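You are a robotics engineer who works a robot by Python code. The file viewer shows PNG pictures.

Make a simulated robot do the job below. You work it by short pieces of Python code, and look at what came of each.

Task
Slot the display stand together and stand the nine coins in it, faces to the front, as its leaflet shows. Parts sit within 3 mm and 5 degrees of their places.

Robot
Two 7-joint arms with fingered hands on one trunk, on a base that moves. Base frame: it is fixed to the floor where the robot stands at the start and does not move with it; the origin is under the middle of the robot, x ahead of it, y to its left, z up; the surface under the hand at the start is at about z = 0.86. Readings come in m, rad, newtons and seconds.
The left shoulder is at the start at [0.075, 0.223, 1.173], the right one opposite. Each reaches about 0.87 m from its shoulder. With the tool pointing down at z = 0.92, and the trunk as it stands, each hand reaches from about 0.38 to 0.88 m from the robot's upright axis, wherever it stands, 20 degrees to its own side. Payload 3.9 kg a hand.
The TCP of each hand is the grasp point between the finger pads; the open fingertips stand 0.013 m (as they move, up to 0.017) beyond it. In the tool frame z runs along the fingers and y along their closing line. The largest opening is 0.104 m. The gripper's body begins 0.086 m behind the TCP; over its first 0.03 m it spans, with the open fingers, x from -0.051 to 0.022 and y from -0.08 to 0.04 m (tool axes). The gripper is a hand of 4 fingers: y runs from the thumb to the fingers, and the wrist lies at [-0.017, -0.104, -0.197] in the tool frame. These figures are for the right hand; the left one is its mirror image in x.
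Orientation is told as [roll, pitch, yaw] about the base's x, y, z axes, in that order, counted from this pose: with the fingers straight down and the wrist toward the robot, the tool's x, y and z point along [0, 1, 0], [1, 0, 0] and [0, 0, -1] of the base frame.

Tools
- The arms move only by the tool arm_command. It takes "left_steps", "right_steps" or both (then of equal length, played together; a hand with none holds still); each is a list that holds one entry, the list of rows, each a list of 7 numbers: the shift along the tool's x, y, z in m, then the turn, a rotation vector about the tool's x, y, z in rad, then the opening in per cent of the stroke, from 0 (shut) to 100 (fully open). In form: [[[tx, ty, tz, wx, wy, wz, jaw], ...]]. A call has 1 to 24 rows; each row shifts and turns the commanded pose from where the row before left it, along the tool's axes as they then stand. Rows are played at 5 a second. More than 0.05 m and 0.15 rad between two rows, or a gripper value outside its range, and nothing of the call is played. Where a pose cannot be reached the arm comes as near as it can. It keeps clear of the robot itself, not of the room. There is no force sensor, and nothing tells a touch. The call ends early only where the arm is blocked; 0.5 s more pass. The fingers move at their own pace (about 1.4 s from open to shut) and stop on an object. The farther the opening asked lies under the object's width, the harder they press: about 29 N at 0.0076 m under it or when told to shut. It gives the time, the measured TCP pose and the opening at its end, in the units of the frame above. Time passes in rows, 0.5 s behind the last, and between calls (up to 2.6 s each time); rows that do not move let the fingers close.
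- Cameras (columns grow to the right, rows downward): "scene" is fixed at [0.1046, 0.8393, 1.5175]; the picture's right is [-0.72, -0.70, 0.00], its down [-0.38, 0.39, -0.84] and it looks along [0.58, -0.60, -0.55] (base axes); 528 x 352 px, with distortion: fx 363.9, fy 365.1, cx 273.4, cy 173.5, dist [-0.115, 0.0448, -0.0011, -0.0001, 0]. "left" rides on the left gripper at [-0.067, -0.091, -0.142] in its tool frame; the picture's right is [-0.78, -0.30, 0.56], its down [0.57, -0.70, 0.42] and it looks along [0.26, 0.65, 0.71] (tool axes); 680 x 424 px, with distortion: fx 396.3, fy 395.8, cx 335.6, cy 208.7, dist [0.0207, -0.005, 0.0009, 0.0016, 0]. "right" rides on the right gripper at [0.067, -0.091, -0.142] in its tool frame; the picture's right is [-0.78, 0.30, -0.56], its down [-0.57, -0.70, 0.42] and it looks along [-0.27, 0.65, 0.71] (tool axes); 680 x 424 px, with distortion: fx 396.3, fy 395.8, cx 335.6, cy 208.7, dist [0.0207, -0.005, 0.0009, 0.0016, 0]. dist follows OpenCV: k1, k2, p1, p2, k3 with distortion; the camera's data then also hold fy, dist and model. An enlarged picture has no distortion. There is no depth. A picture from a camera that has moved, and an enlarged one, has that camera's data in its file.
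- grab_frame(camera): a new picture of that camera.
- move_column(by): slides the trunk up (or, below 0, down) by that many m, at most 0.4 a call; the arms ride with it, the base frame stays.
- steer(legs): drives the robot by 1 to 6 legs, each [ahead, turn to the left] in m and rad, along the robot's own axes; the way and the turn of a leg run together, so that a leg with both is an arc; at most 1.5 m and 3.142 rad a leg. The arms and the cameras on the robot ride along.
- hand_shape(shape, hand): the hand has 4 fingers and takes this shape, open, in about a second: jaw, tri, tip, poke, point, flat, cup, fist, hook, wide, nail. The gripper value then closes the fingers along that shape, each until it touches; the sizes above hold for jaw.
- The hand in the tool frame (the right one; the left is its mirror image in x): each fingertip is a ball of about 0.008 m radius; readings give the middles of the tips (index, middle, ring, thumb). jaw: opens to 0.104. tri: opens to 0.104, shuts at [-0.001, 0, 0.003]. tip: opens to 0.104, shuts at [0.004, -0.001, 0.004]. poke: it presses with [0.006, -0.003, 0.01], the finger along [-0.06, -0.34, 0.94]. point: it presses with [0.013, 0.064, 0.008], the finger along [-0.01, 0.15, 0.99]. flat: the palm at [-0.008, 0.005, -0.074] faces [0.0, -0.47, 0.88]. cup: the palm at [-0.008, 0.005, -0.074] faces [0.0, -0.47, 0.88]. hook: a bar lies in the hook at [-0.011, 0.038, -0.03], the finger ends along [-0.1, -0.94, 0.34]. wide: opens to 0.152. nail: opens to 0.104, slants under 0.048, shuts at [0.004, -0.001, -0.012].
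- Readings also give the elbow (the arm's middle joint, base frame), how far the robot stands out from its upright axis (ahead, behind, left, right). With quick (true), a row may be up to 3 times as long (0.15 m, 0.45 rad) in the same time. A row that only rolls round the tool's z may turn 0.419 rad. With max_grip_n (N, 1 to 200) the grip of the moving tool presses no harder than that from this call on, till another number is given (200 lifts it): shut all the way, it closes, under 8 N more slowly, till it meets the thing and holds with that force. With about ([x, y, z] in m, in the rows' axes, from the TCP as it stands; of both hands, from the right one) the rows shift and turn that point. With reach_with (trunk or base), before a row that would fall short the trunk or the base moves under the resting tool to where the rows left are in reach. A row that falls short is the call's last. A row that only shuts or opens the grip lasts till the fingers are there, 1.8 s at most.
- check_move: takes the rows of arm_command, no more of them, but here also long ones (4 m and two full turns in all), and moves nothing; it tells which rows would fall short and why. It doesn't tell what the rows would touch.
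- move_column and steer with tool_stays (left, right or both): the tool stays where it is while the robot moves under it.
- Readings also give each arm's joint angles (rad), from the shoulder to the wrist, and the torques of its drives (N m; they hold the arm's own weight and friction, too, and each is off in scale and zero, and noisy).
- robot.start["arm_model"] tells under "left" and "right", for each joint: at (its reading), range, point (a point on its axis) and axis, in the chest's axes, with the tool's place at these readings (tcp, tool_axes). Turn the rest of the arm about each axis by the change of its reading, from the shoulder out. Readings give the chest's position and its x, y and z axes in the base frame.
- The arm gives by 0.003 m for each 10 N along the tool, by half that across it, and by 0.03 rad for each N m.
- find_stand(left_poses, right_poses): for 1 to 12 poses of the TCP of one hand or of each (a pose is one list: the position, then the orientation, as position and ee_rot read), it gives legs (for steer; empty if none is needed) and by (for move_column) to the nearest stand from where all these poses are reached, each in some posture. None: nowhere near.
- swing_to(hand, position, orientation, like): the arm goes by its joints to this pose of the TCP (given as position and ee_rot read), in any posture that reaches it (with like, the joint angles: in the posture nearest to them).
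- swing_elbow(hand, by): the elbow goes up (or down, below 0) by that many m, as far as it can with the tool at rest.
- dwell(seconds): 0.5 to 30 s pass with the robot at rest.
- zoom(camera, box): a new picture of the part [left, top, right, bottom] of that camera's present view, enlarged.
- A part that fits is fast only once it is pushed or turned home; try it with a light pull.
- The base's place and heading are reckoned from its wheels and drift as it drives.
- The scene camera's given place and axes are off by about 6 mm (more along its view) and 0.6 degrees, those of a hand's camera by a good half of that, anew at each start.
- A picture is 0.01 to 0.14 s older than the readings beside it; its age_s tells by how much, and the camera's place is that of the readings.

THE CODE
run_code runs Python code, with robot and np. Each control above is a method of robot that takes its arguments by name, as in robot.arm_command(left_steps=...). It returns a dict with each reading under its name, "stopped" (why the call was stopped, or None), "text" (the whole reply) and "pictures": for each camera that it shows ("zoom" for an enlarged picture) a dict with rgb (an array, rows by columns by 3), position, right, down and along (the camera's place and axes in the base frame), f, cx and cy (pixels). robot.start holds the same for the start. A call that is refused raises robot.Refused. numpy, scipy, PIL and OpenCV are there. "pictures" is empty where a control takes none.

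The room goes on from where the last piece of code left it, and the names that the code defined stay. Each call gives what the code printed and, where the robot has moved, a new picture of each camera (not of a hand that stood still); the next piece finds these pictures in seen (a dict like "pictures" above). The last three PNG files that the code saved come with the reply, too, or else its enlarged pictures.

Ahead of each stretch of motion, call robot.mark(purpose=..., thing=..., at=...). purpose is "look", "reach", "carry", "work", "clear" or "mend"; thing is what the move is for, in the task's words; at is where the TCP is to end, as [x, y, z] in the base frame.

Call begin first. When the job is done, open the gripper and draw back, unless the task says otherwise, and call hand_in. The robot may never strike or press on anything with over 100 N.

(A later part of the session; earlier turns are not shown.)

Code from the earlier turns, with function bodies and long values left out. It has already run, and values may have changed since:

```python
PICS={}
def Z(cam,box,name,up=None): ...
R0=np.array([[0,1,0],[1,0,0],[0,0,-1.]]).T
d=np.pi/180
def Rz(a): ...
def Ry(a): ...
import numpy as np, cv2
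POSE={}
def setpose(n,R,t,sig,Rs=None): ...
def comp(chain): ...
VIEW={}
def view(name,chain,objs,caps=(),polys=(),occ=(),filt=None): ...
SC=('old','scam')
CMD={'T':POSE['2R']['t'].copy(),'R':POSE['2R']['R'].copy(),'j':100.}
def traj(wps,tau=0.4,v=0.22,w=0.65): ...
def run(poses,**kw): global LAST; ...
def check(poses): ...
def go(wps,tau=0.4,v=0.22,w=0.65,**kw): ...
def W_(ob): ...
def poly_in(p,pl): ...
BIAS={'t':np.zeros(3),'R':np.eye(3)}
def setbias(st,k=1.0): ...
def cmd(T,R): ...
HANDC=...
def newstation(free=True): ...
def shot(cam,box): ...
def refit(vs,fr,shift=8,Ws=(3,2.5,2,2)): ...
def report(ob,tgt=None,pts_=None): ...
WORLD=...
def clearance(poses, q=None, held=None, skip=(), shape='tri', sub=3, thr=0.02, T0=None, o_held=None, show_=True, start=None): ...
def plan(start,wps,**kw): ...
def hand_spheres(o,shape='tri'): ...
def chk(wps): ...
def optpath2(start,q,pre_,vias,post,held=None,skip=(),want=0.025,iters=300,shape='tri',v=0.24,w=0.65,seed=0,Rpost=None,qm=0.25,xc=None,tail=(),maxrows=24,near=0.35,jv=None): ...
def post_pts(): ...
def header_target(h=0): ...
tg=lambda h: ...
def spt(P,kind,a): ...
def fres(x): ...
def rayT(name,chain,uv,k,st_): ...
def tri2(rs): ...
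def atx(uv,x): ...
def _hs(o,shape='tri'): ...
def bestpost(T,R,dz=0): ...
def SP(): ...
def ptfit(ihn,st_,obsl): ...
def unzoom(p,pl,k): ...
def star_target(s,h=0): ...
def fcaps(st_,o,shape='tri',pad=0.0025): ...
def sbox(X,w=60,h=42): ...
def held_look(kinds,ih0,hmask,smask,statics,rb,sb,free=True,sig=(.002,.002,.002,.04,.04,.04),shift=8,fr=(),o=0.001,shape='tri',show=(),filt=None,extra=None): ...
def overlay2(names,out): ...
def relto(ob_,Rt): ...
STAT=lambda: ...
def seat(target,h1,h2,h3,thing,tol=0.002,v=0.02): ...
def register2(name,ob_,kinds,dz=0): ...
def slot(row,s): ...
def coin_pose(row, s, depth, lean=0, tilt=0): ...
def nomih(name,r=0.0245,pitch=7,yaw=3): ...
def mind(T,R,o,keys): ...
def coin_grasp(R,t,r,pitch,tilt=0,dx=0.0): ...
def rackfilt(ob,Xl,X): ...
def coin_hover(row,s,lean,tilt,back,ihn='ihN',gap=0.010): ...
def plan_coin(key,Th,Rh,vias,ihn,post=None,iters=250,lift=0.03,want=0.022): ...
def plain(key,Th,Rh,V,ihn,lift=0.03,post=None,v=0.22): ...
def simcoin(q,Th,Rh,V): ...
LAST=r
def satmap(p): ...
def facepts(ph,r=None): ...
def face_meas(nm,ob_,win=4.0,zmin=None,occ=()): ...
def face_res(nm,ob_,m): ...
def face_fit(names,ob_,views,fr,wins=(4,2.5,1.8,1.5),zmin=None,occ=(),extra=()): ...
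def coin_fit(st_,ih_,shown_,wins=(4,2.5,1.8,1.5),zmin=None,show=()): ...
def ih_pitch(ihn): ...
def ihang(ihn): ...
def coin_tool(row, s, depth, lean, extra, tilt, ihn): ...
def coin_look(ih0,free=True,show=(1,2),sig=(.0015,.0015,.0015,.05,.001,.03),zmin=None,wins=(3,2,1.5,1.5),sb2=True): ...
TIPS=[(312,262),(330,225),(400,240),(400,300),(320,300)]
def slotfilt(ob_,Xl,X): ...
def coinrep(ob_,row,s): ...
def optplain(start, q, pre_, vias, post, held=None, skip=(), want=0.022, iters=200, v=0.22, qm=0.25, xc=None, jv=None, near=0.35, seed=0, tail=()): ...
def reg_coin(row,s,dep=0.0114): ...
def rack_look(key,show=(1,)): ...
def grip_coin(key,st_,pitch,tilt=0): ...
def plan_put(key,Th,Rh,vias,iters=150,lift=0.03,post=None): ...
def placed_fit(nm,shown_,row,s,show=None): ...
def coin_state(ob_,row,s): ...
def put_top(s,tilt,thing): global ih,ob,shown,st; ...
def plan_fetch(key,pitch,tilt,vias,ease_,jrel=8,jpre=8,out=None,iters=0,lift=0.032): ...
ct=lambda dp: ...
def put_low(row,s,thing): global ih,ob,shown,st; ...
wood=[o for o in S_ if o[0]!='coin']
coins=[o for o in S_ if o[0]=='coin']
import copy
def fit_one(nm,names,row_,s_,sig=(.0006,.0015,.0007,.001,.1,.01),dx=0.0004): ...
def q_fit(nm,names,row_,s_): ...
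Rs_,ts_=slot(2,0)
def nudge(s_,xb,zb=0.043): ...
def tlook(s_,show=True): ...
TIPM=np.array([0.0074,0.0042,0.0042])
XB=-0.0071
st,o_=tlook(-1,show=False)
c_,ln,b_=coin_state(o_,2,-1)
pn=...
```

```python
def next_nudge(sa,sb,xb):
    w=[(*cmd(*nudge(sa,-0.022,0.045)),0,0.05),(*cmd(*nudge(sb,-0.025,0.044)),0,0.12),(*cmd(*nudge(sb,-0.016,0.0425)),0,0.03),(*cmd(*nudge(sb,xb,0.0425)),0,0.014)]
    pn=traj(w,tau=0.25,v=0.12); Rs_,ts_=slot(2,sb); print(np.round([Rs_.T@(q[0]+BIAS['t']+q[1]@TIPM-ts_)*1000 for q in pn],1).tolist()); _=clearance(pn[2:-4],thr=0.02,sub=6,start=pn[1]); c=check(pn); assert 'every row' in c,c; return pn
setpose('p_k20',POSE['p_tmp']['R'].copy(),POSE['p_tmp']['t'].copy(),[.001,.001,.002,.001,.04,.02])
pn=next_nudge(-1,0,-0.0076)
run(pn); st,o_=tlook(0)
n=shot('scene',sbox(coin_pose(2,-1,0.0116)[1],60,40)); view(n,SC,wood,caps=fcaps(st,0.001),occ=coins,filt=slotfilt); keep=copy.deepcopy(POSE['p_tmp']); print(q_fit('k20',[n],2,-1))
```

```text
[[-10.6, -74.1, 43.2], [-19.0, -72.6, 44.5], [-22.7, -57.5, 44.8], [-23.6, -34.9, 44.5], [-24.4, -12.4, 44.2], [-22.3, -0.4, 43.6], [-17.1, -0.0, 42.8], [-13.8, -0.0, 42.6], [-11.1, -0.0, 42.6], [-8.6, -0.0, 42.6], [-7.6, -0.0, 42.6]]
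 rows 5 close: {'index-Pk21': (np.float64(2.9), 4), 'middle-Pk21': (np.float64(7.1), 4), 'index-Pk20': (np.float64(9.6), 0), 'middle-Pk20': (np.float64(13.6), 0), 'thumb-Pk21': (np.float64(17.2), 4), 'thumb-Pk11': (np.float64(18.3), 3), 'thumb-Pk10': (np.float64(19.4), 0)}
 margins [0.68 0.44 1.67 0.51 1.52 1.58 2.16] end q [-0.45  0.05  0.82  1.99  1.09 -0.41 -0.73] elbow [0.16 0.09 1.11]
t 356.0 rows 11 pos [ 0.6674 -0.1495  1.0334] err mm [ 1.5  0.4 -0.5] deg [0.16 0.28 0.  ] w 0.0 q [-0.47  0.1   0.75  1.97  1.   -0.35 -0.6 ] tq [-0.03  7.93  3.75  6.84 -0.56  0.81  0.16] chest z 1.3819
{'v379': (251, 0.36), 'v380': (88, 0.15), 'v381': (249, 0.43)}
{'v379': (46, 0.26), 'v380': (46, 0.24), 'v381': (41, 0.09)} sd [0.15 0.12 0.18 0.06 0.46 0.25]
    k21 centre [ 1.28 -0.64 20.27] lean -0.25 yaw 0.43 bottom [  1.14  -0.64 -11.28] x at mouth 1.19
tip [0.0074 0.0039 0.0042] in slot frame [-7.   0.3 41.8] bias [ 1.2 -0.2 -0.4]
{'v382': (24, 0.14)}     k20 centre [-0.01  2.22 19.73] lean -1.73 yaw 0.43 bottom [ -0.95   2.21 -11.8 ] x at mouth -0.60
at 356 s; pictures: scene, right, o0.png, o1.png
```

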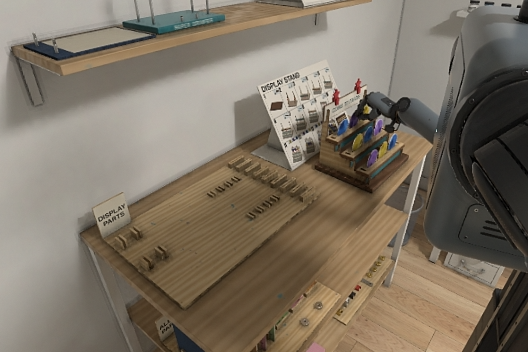

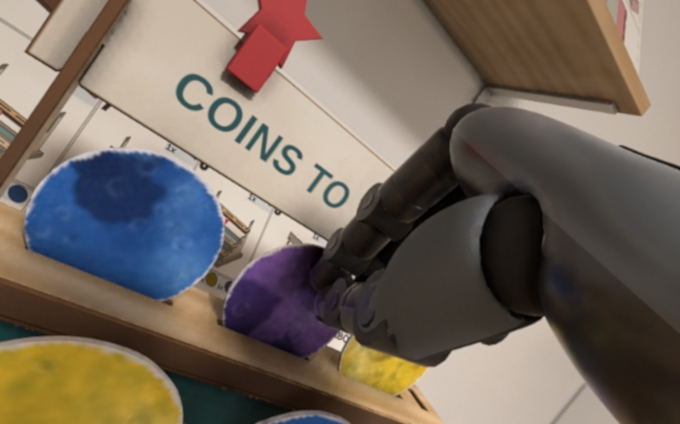

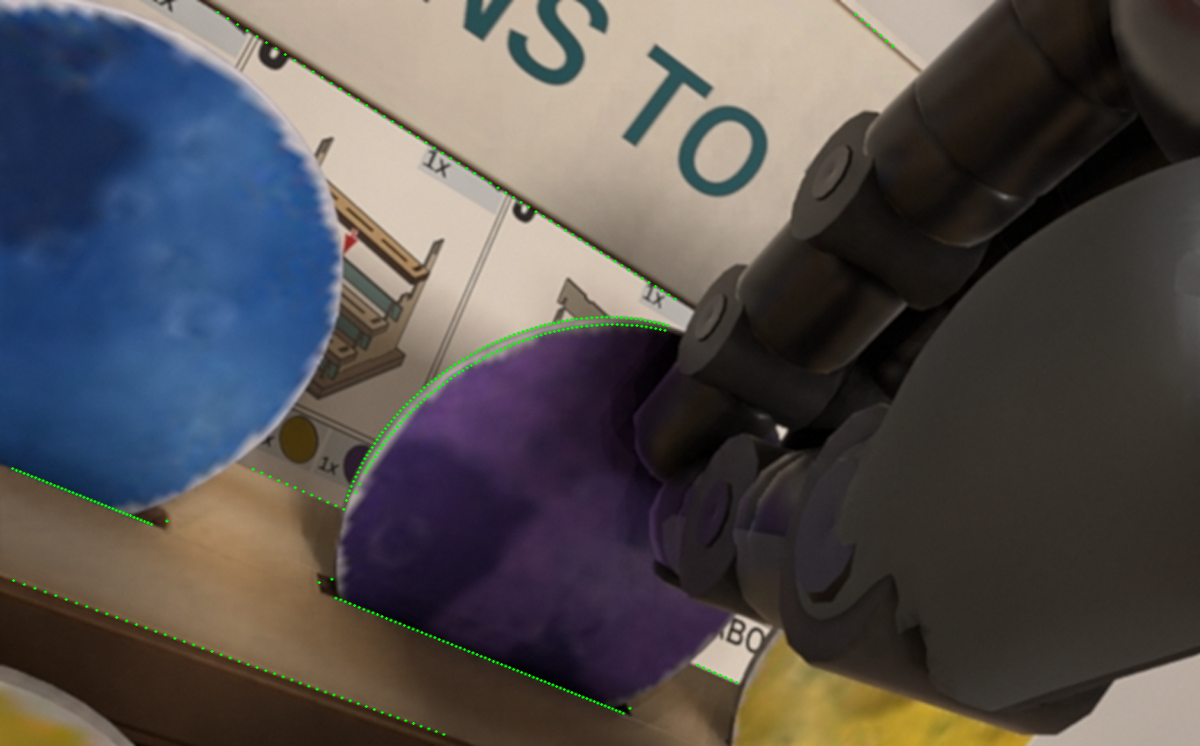

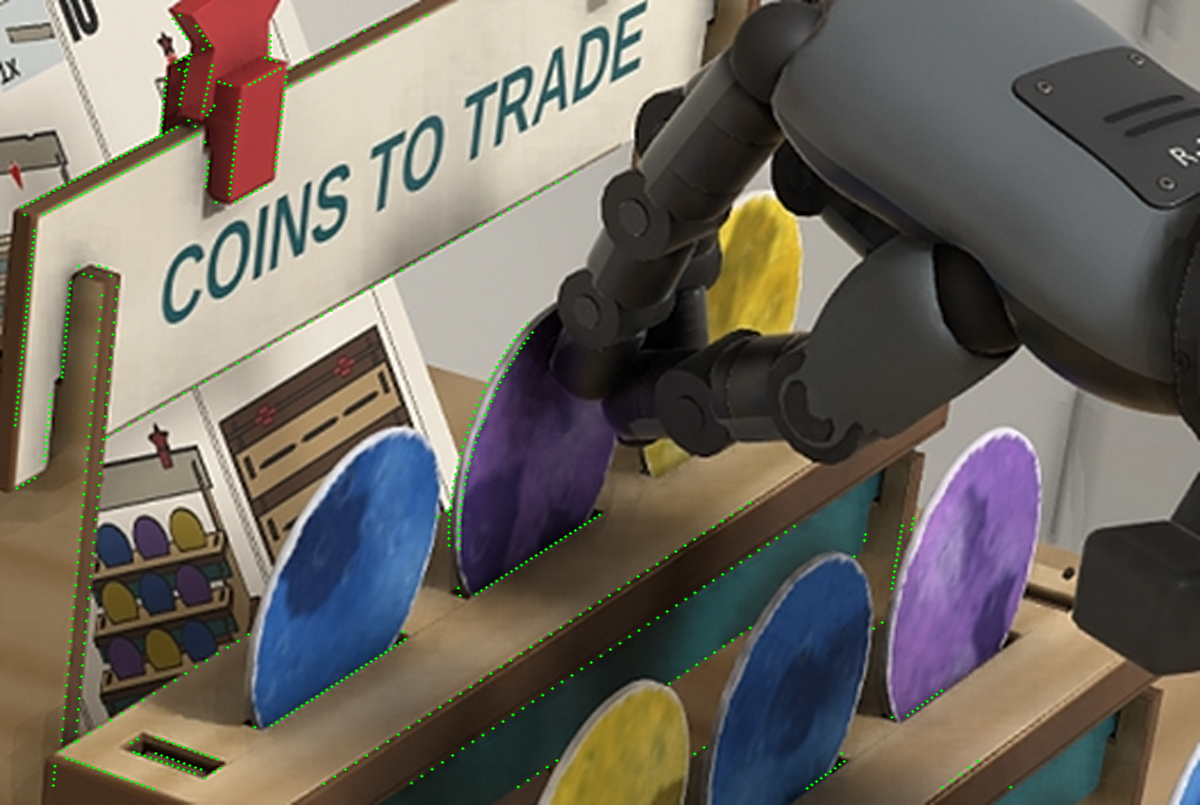

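```python
POSE['p_k21']=keep; setbias(st,0.9)
robot.mark(purpose='mend',thing='top-row blue coin, leaning forward',at=list(map(float,nudge(1,-0.0075,0.0425)[0])))
pn=next_nudge(0,1,-0.0075)
run(pn); st,o_=tlook(1)
```

```text
[[-10.5, -73.8, 42.8], [-18.9, -72.7, 44.4], [-22.7, -57.7, 44.8], [-23.6, -34.9, 44.5], [-24.5, -12.3, 44.2], [-22.3, -0.4, 43.6], [-17.1, -0.0, 42.8], [-13.7, -0.0, 42.5], [-11.1, -0.0, 42.5], [-8.5, -0.0, 42.5], [-7.5, -0.0, 42.5]]
 rows 5 close: {'index-Pk22': (np.float64(4.0), 4), 'middle-Pk22': (np.float64(8.4), 4), 'index-Pk21': (np.float64(10.5), 0), 'middle-Pk21': (np.float64(14.3), 0), 'thumb-Pk22': (np.float64(18.4), 4), 'thumb-Pk12': (np.float64(18.6), 3)}
 margins [0.63 0.26 1.83 0.35 1.86 1.63 2.39] end q [-0.47 -0.14  0.68  2.15  0.81 -0.37 -0.61] elbow [0.15 0.14 1.11]
t 358.5 rows 11 pos [ 0.6606 -0.0772  1.0358] err mm [-0.3 -0.9  1.5] deg [ 0.16  0.   -0.08] w 0.0 q [-0.52 -0.04  0.56  2.1   0.56 -0.26 -0.3 ] tq [ 0.6   4.22  3.28  7.55 -0.78  1.07  0.05] chest z 1.382
{'v383': (301, 0.4), 'v384': (198, 0.29), 'v385': (246, 0.45)}
{'v383': (48, 0.23), 'v384': (49, 0.21), 'v385': (44, 0.13)} sd [0.14 0.11 0.16 0.06 0.43 0.23]
    k22 centre [ 0.84  1.72 20.13] lean 0.92 yaw 0.53 bottom [  1.35   1.72 -11.41] x at mouth 1.17
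tip [0.0074 0.0039 0.0042] in slot frame [-8.2 -0.  43. ] bias [ 0.6 -0.3  0.3]
at 359 s; pictures: scene, right, o0.png, o1.png
```

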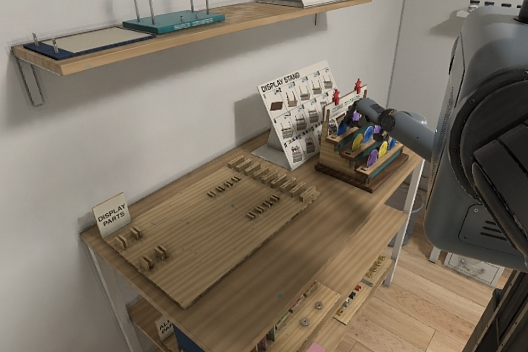

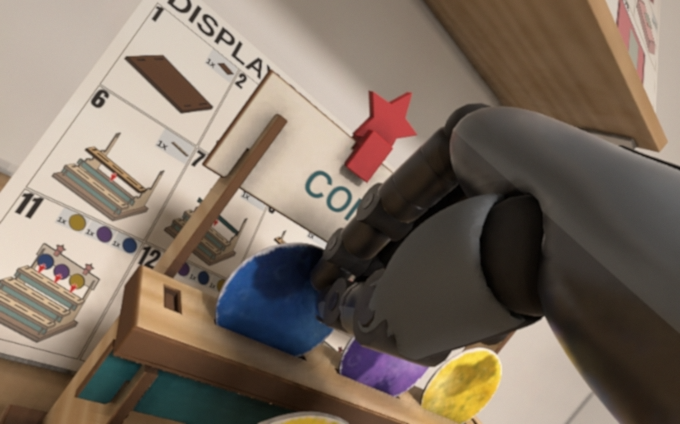

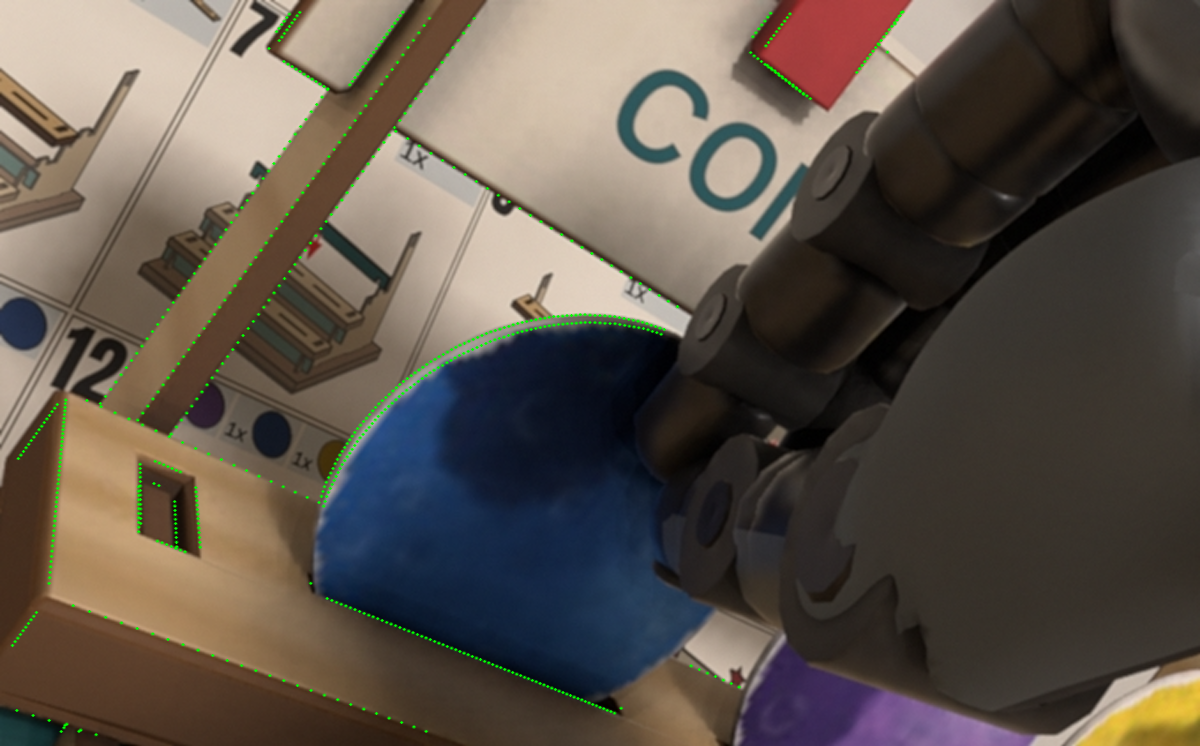

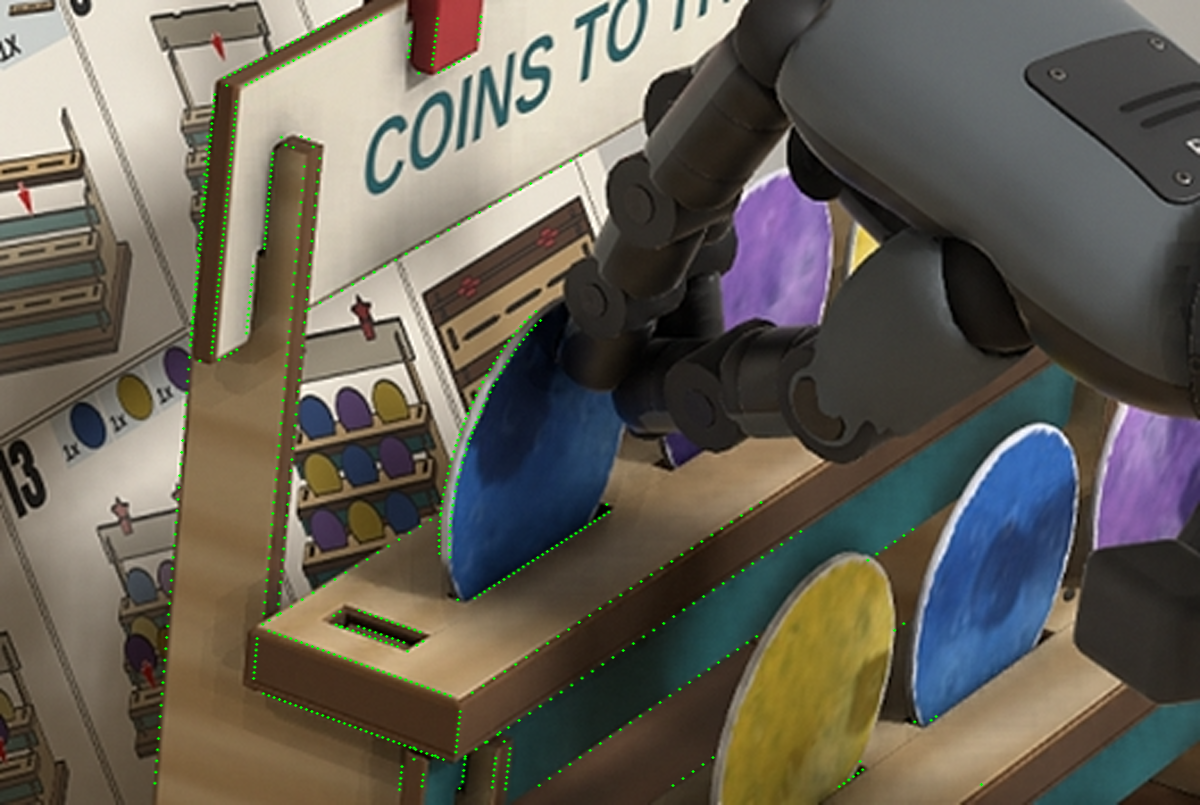

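```python
POSE['p_k22']=copy.deepcopy(POSE['p_tmp']); BIAS['t']*=0;BIAS['R']=np.eye(3)
T0,R0_=CMD['T'].copy(),CMD['R'].copy(); Rs_,ts_=slot(2,1)
s0=(T0+Rs_@[0.0006,0,0],R0_,0)
Te,Re=np.array([0.53,-0.29,1.09]),Rs_@Ry(-12*d)@R0
w=[(T0+Rs_@[-0.018,0,0.008],R0_,0,0.06),(np.array([0.60,-0.15,1.08]),Rs_@Rz(-10*d)@Ry(-32*d)@R0,0),(Te,Re,100)]
pe=plan(s0,w,v=0.16); s1=clearance(pe,start=s0,thr=0.012,sub=6); clearance(pe[3:],q=s1[2][0],start=pe[2],thr=0.05,sub=6); c=check([s0]+pe); print(c,[round(q[2]) for q in pe]); print(min(v[0] for v in mind(Te,Re,0.1,list(WORLD)).values()))
```

```text
rows 14 close: {'index-Pk22': (np.float64(-2.6), 0), 'middle-Pk22': (np.float64(2.3), 0), 'thumb-Pk22': (np.float64(11.1), 0)}
 margins [0.12 0.37 1.57 0.32 1.12 1.15 2.31] end q [-1.02  0.75  1.    1.71  1.74 -0.86 -0.69] elbow [ 0.12 -0.09  1.3 ]
 rows 11 close: {'index-Pk22': (np.float64(22.9), 0), 'thumb-Pk12': (np.float64(29.2), 0), 'middle-Pk22': (np.float64(30.6), 0), 'middle-Pk21': (np.float64(40.9), 0), 'thumb-Pk11': (np.float64(45.4), 1)}
 margins [0.12 0.49 1.57 0.32 1.12 1.15 2.31] end q [-1.02  0.75  1.    1.71  1.74 -0.86 -0.69] elbow [ 0.12 -0.09  1.3 ]
every row is in reach [0, 0, 0, 0, 0, 5, 16, 30, 44, 58, 72, 87, 97, 100]
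104.1
at 359 s; pictures: scene
```

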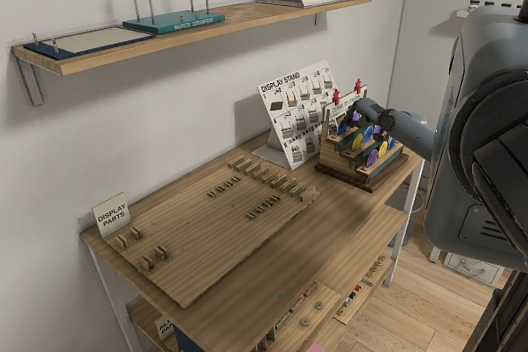

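```python
robot.mark(purpose='clear',thing='finished display stand',at=list(map(float,Te)))
run([(s0[0],s0[1],0.0)]+pe)
def final_check():
    stF=newstation(True); vs=[]
    for b in ([0,0,680,424],[0,40,360,424]):
        n=shot('right',b); view(n,(stF,'heR'),wood,polys=[poly_in(PICS[n],np.array([[325,160],[470,95],[680,130],[680,424],[250,424],[325,310],[325,160]]))],occ=coins,filt=slotfilt); vs.append(n)
    refit(vs,[stF],5)
    for row_ in (2,1,0):
        for s_ in (1,0,-1):
            n=shot('scene',sbox(coin_pose(row_,s_,0.0116)[1],60,40)); view(n,SC,wood,occ=coins,filt=slotfilt)
            print(q_fit(f'k{row_}{s_+1}',[n]+vs,row_,s_))
    n=shot('scene',[312,72,420,200]); view(n,SC,wood,occ=coins,filt=slotfilt); overlay2([n],'o0')
final_check(); Z('scene',[310,72,420,200],'o1',2.0)
```

```text
t 362.0 rows 15 pos [ 0.5313 -0.2904  1.0916] err mm [ 1.3 -0.4  1.6] deg [ 0.03  0.43 -0.19] w 0.074 q [-0.89  0.67  1.06  1.72  1.59 -1.   -0.66] tq [-5.89 10.1   8.08  3.02 -0.33  0.82  0.11] chest z 1.382
{'v386': (487, 0.45), 'v387': (494, 0.5)}
{'v388': (85, 0.09), 'v386': (32, 0.11), 'v387': (14, 0.13)}     k22 centre [ 1.09  1.46 19.97] lean 0.19 yaw 0.19 bottom [  1.2    1.46 -11.58] x at mouth 1.16
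{'v389': (83, 0.12), 'v386': (57, 0.12), 'v387': (69, 0.1)}     k21 centre [ 1.1  -0.89 19.84] lean 0.12 yaw 0.21 bottom [  1.17  -0.89 -11.71] x at mouth 1.14
{'v390': (83, 0.13), 'v386': (67, 0.38), 'v387': (70, 0.26)}     k20 centre [ 0.94  2.08 20.09] lean 0.05 yaw -0.02 bottom [  0.97   2.08 -11.46] x at mouth 0.96
{'v391': (80, 0.12), 'v386': (42, 0.29), 'v387': (42, 0.27)}     k12 centre [ 0.51 -0.45 19.5 ] lean 0.06 yaw 0.34 bottom [  0.54  -0.45 -12.04] x at mouth 0.53
{'v392': (83, 0.11), 'v386': (74, 0.21), 'v387': (76, 0.23)}     k11 centre [ 0.6   0.87 19.55] lean 0.49 yaw 0.35 bottom [  0.87   0.87 -11.99] x at mouth 0.77
{'v393': (83, 0.11), 'v386': (68, 0.14), 'v387': (80, 0.12)}     k10 centre [ 1.37  1.22 19.88] lean -1.64 yaw 0.17 bottom [  0.47   1.22 -11.65] x at mouth 0.80
{'v394': (83, 0.1), 'v386': (68, 167.28), 'v387': (80, 162.5)}     k02 centre [ 0.88  1.5  19.83] lean 0.24 yaw 0.24 bottom [  1.01   1.5  -11.71] x at mouth 0.96
{'v395': (76, 0.16), 'v386': (49, 0.24), 'v387': (57, 0.2)}     k01 centre [ 0.83  1.63 20.19] lean -0.08 yaw 0.41 bottom [  0.79   1.63 -11.35] x at mouth 0.80
{'v396': (84, 0.1), 'v386': (84, 0.28), 'v387': (84, 0.28)}     k00 centre [ 0.92  0.82 20.08] lean 0.54 yaw 0.38 bottom [  1.22   0.82 -11.47] x at mouth 1.11
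at 362 s; pictures: scene, right, o0.png, o1.png
```

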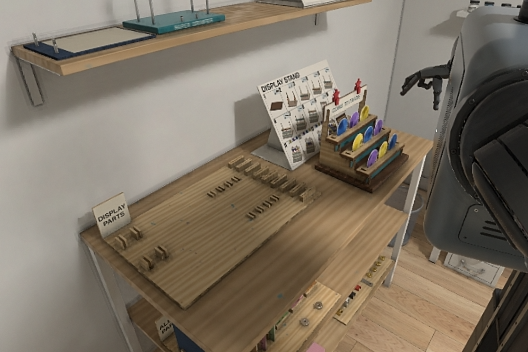

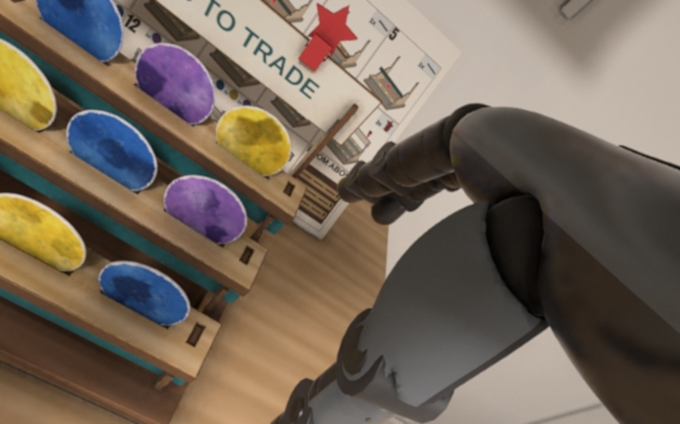

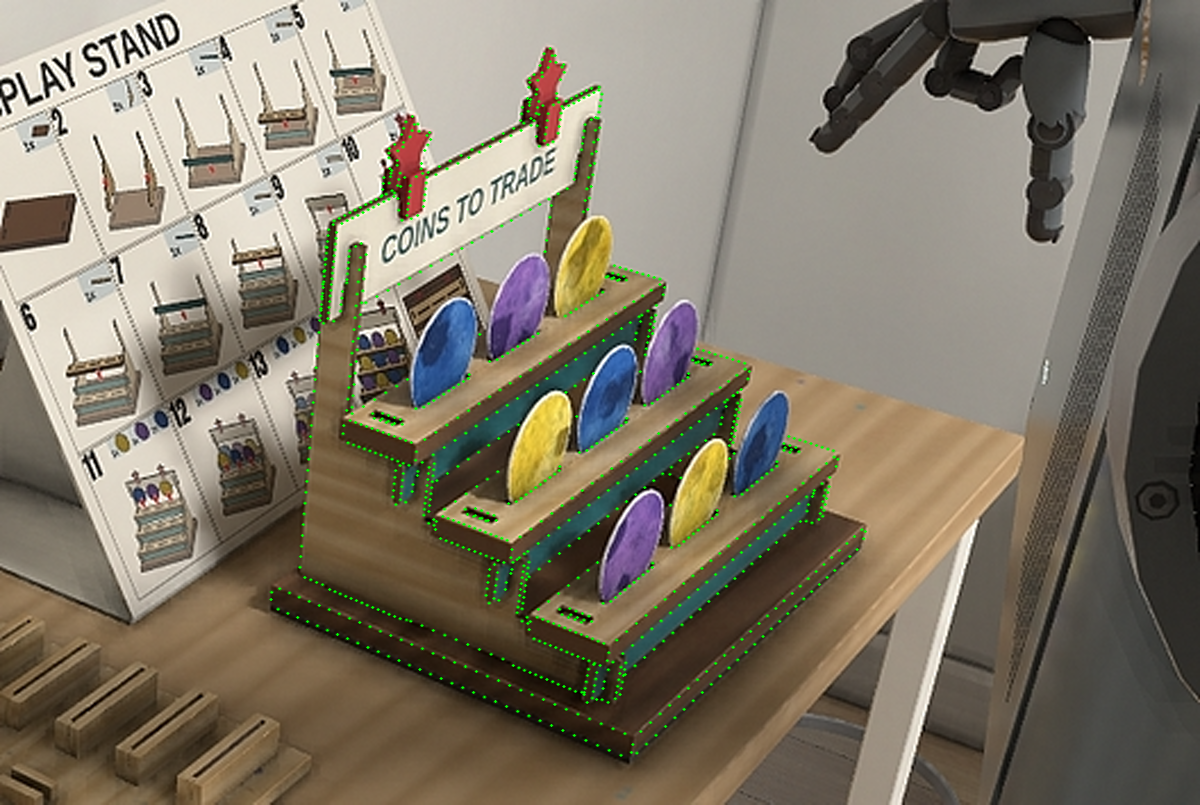

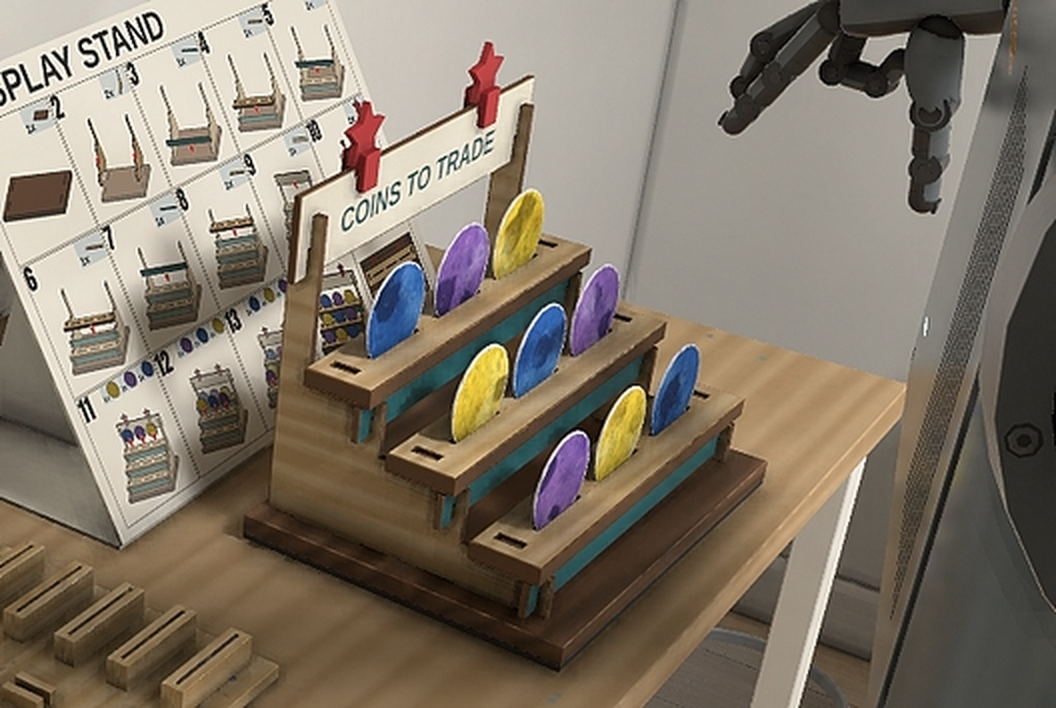

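```python
for k in ('Phdr','Pst1','Pst2'): report(WORLD[k])
sv={k:copy.deepcopy(POSE[k]) for k in ('p_hdr','p_st1','p_st2')}
stF=newstation(True); vs=[]
for b in ([0,0,680,424],[230,0,410,112]):
    n=shot('right',b); view(n,(stF,'heR'),wood,polys=[poly_in(PICS[n],np.array([[325,160],[470,95],[680,130],[680,424],[250,424],[325,310],[325,160]]))],occ=coins,filt=slotfilt); vs.append(n)
for k in ('Pst1','Pst2'):
    n=shot('scene',sbox(W_(WORLD[k])[1],54,36)); view(n,SC,wood,occ=coins,filt=slotfilt); vs.append(n)
refit(vs,[stF],4); overlay2([vs[1]],'o0'); overlay2([vs[2]],'o1'); overlay2([vs[3]],'o2')
```

```text
in base [ 93.6    0.35 159.8 ] [-0.   -0.95 -0.  ]
in base [ 93.66 -69.91 199.56] [ 0.04 -0.35  1.02]
in base [ 92.92  70.29 199.68] [-0.2  -1.01  0.1 ]
{'v398': (484, 0.48), 'v399': (310, 0.69), 'v400': (259, 0.78), 'v401': (284, 0.85)}
at 362 s; pictures: o0.png, o1.png, o2.png
```

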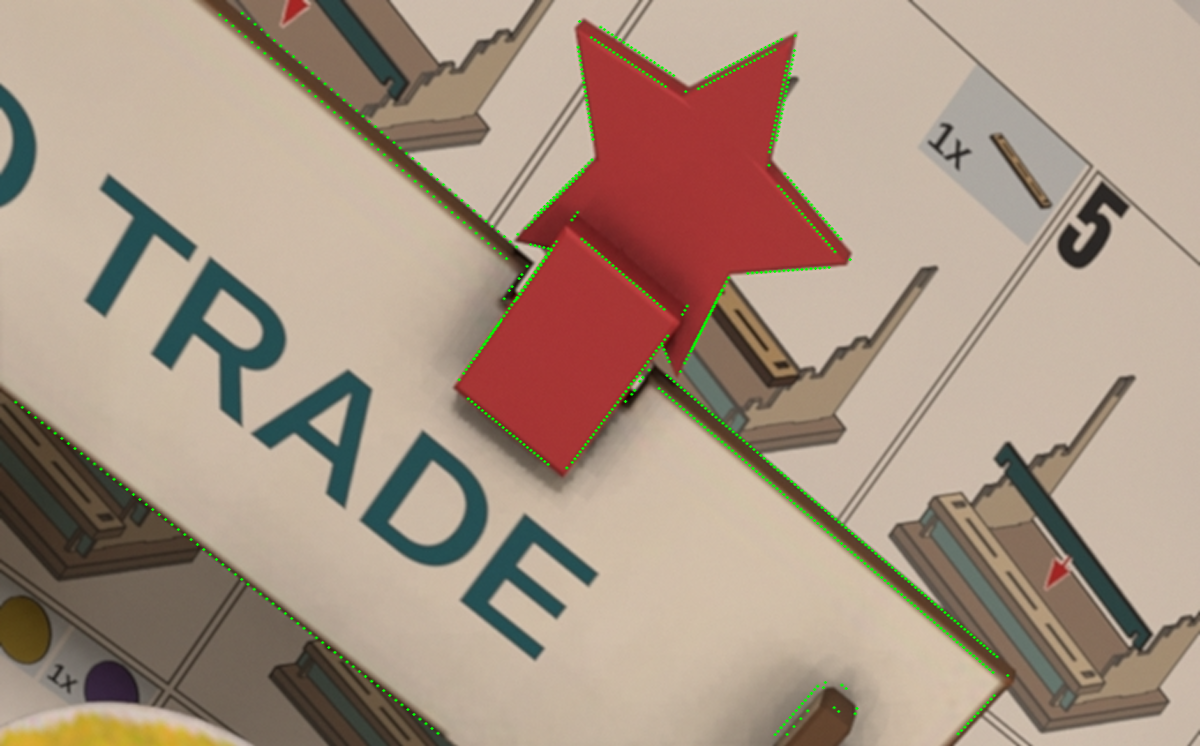

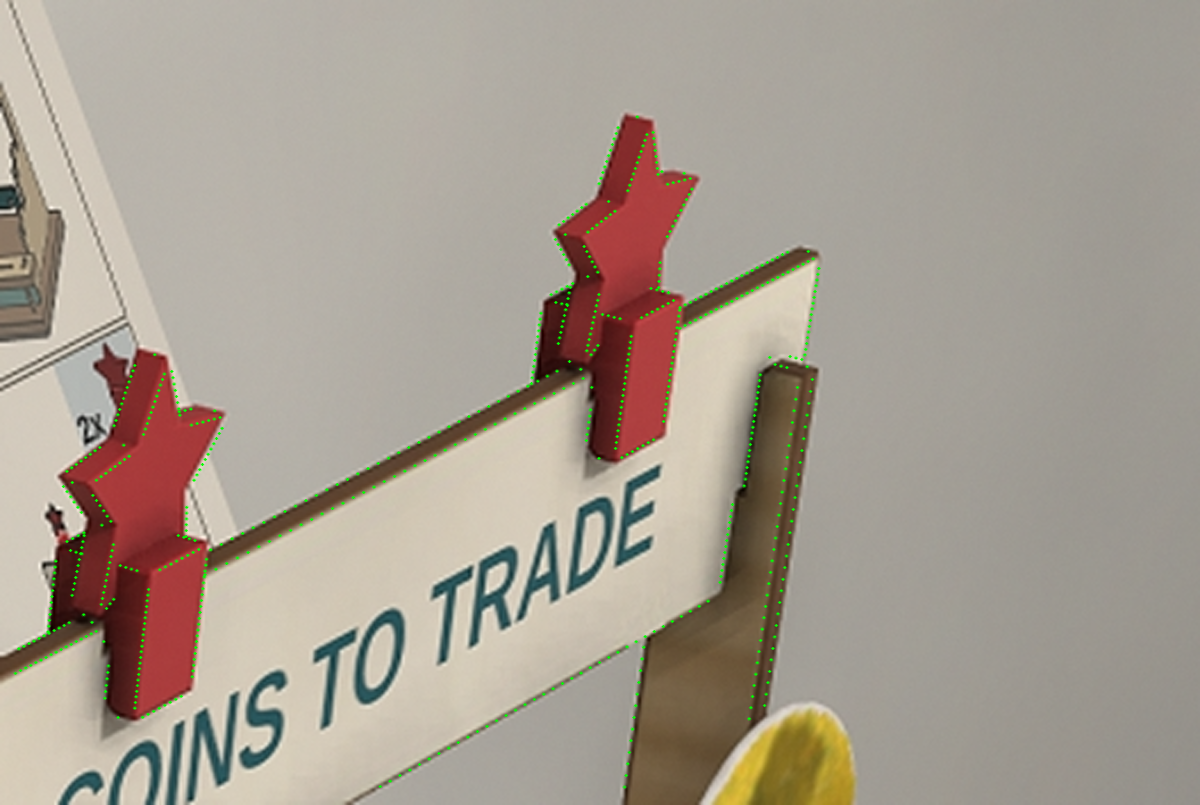

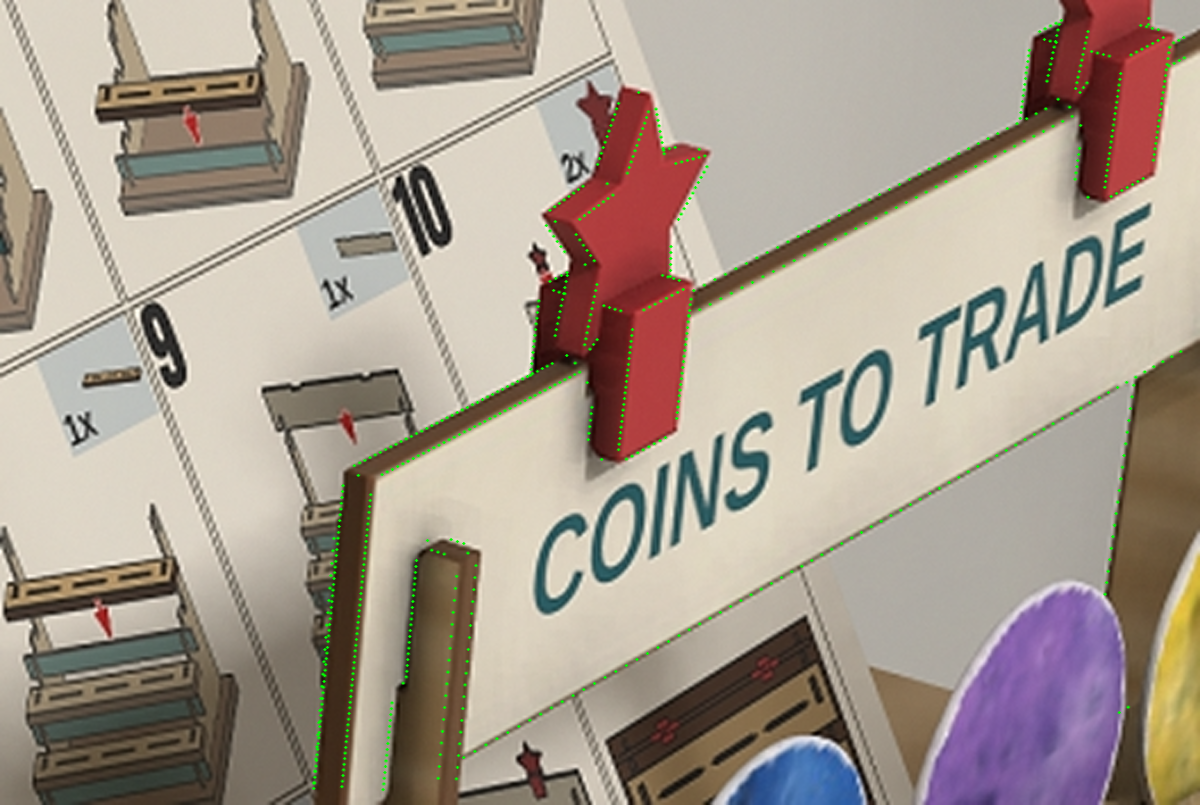

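Request:
hand_in()

```text
Handed in.
```

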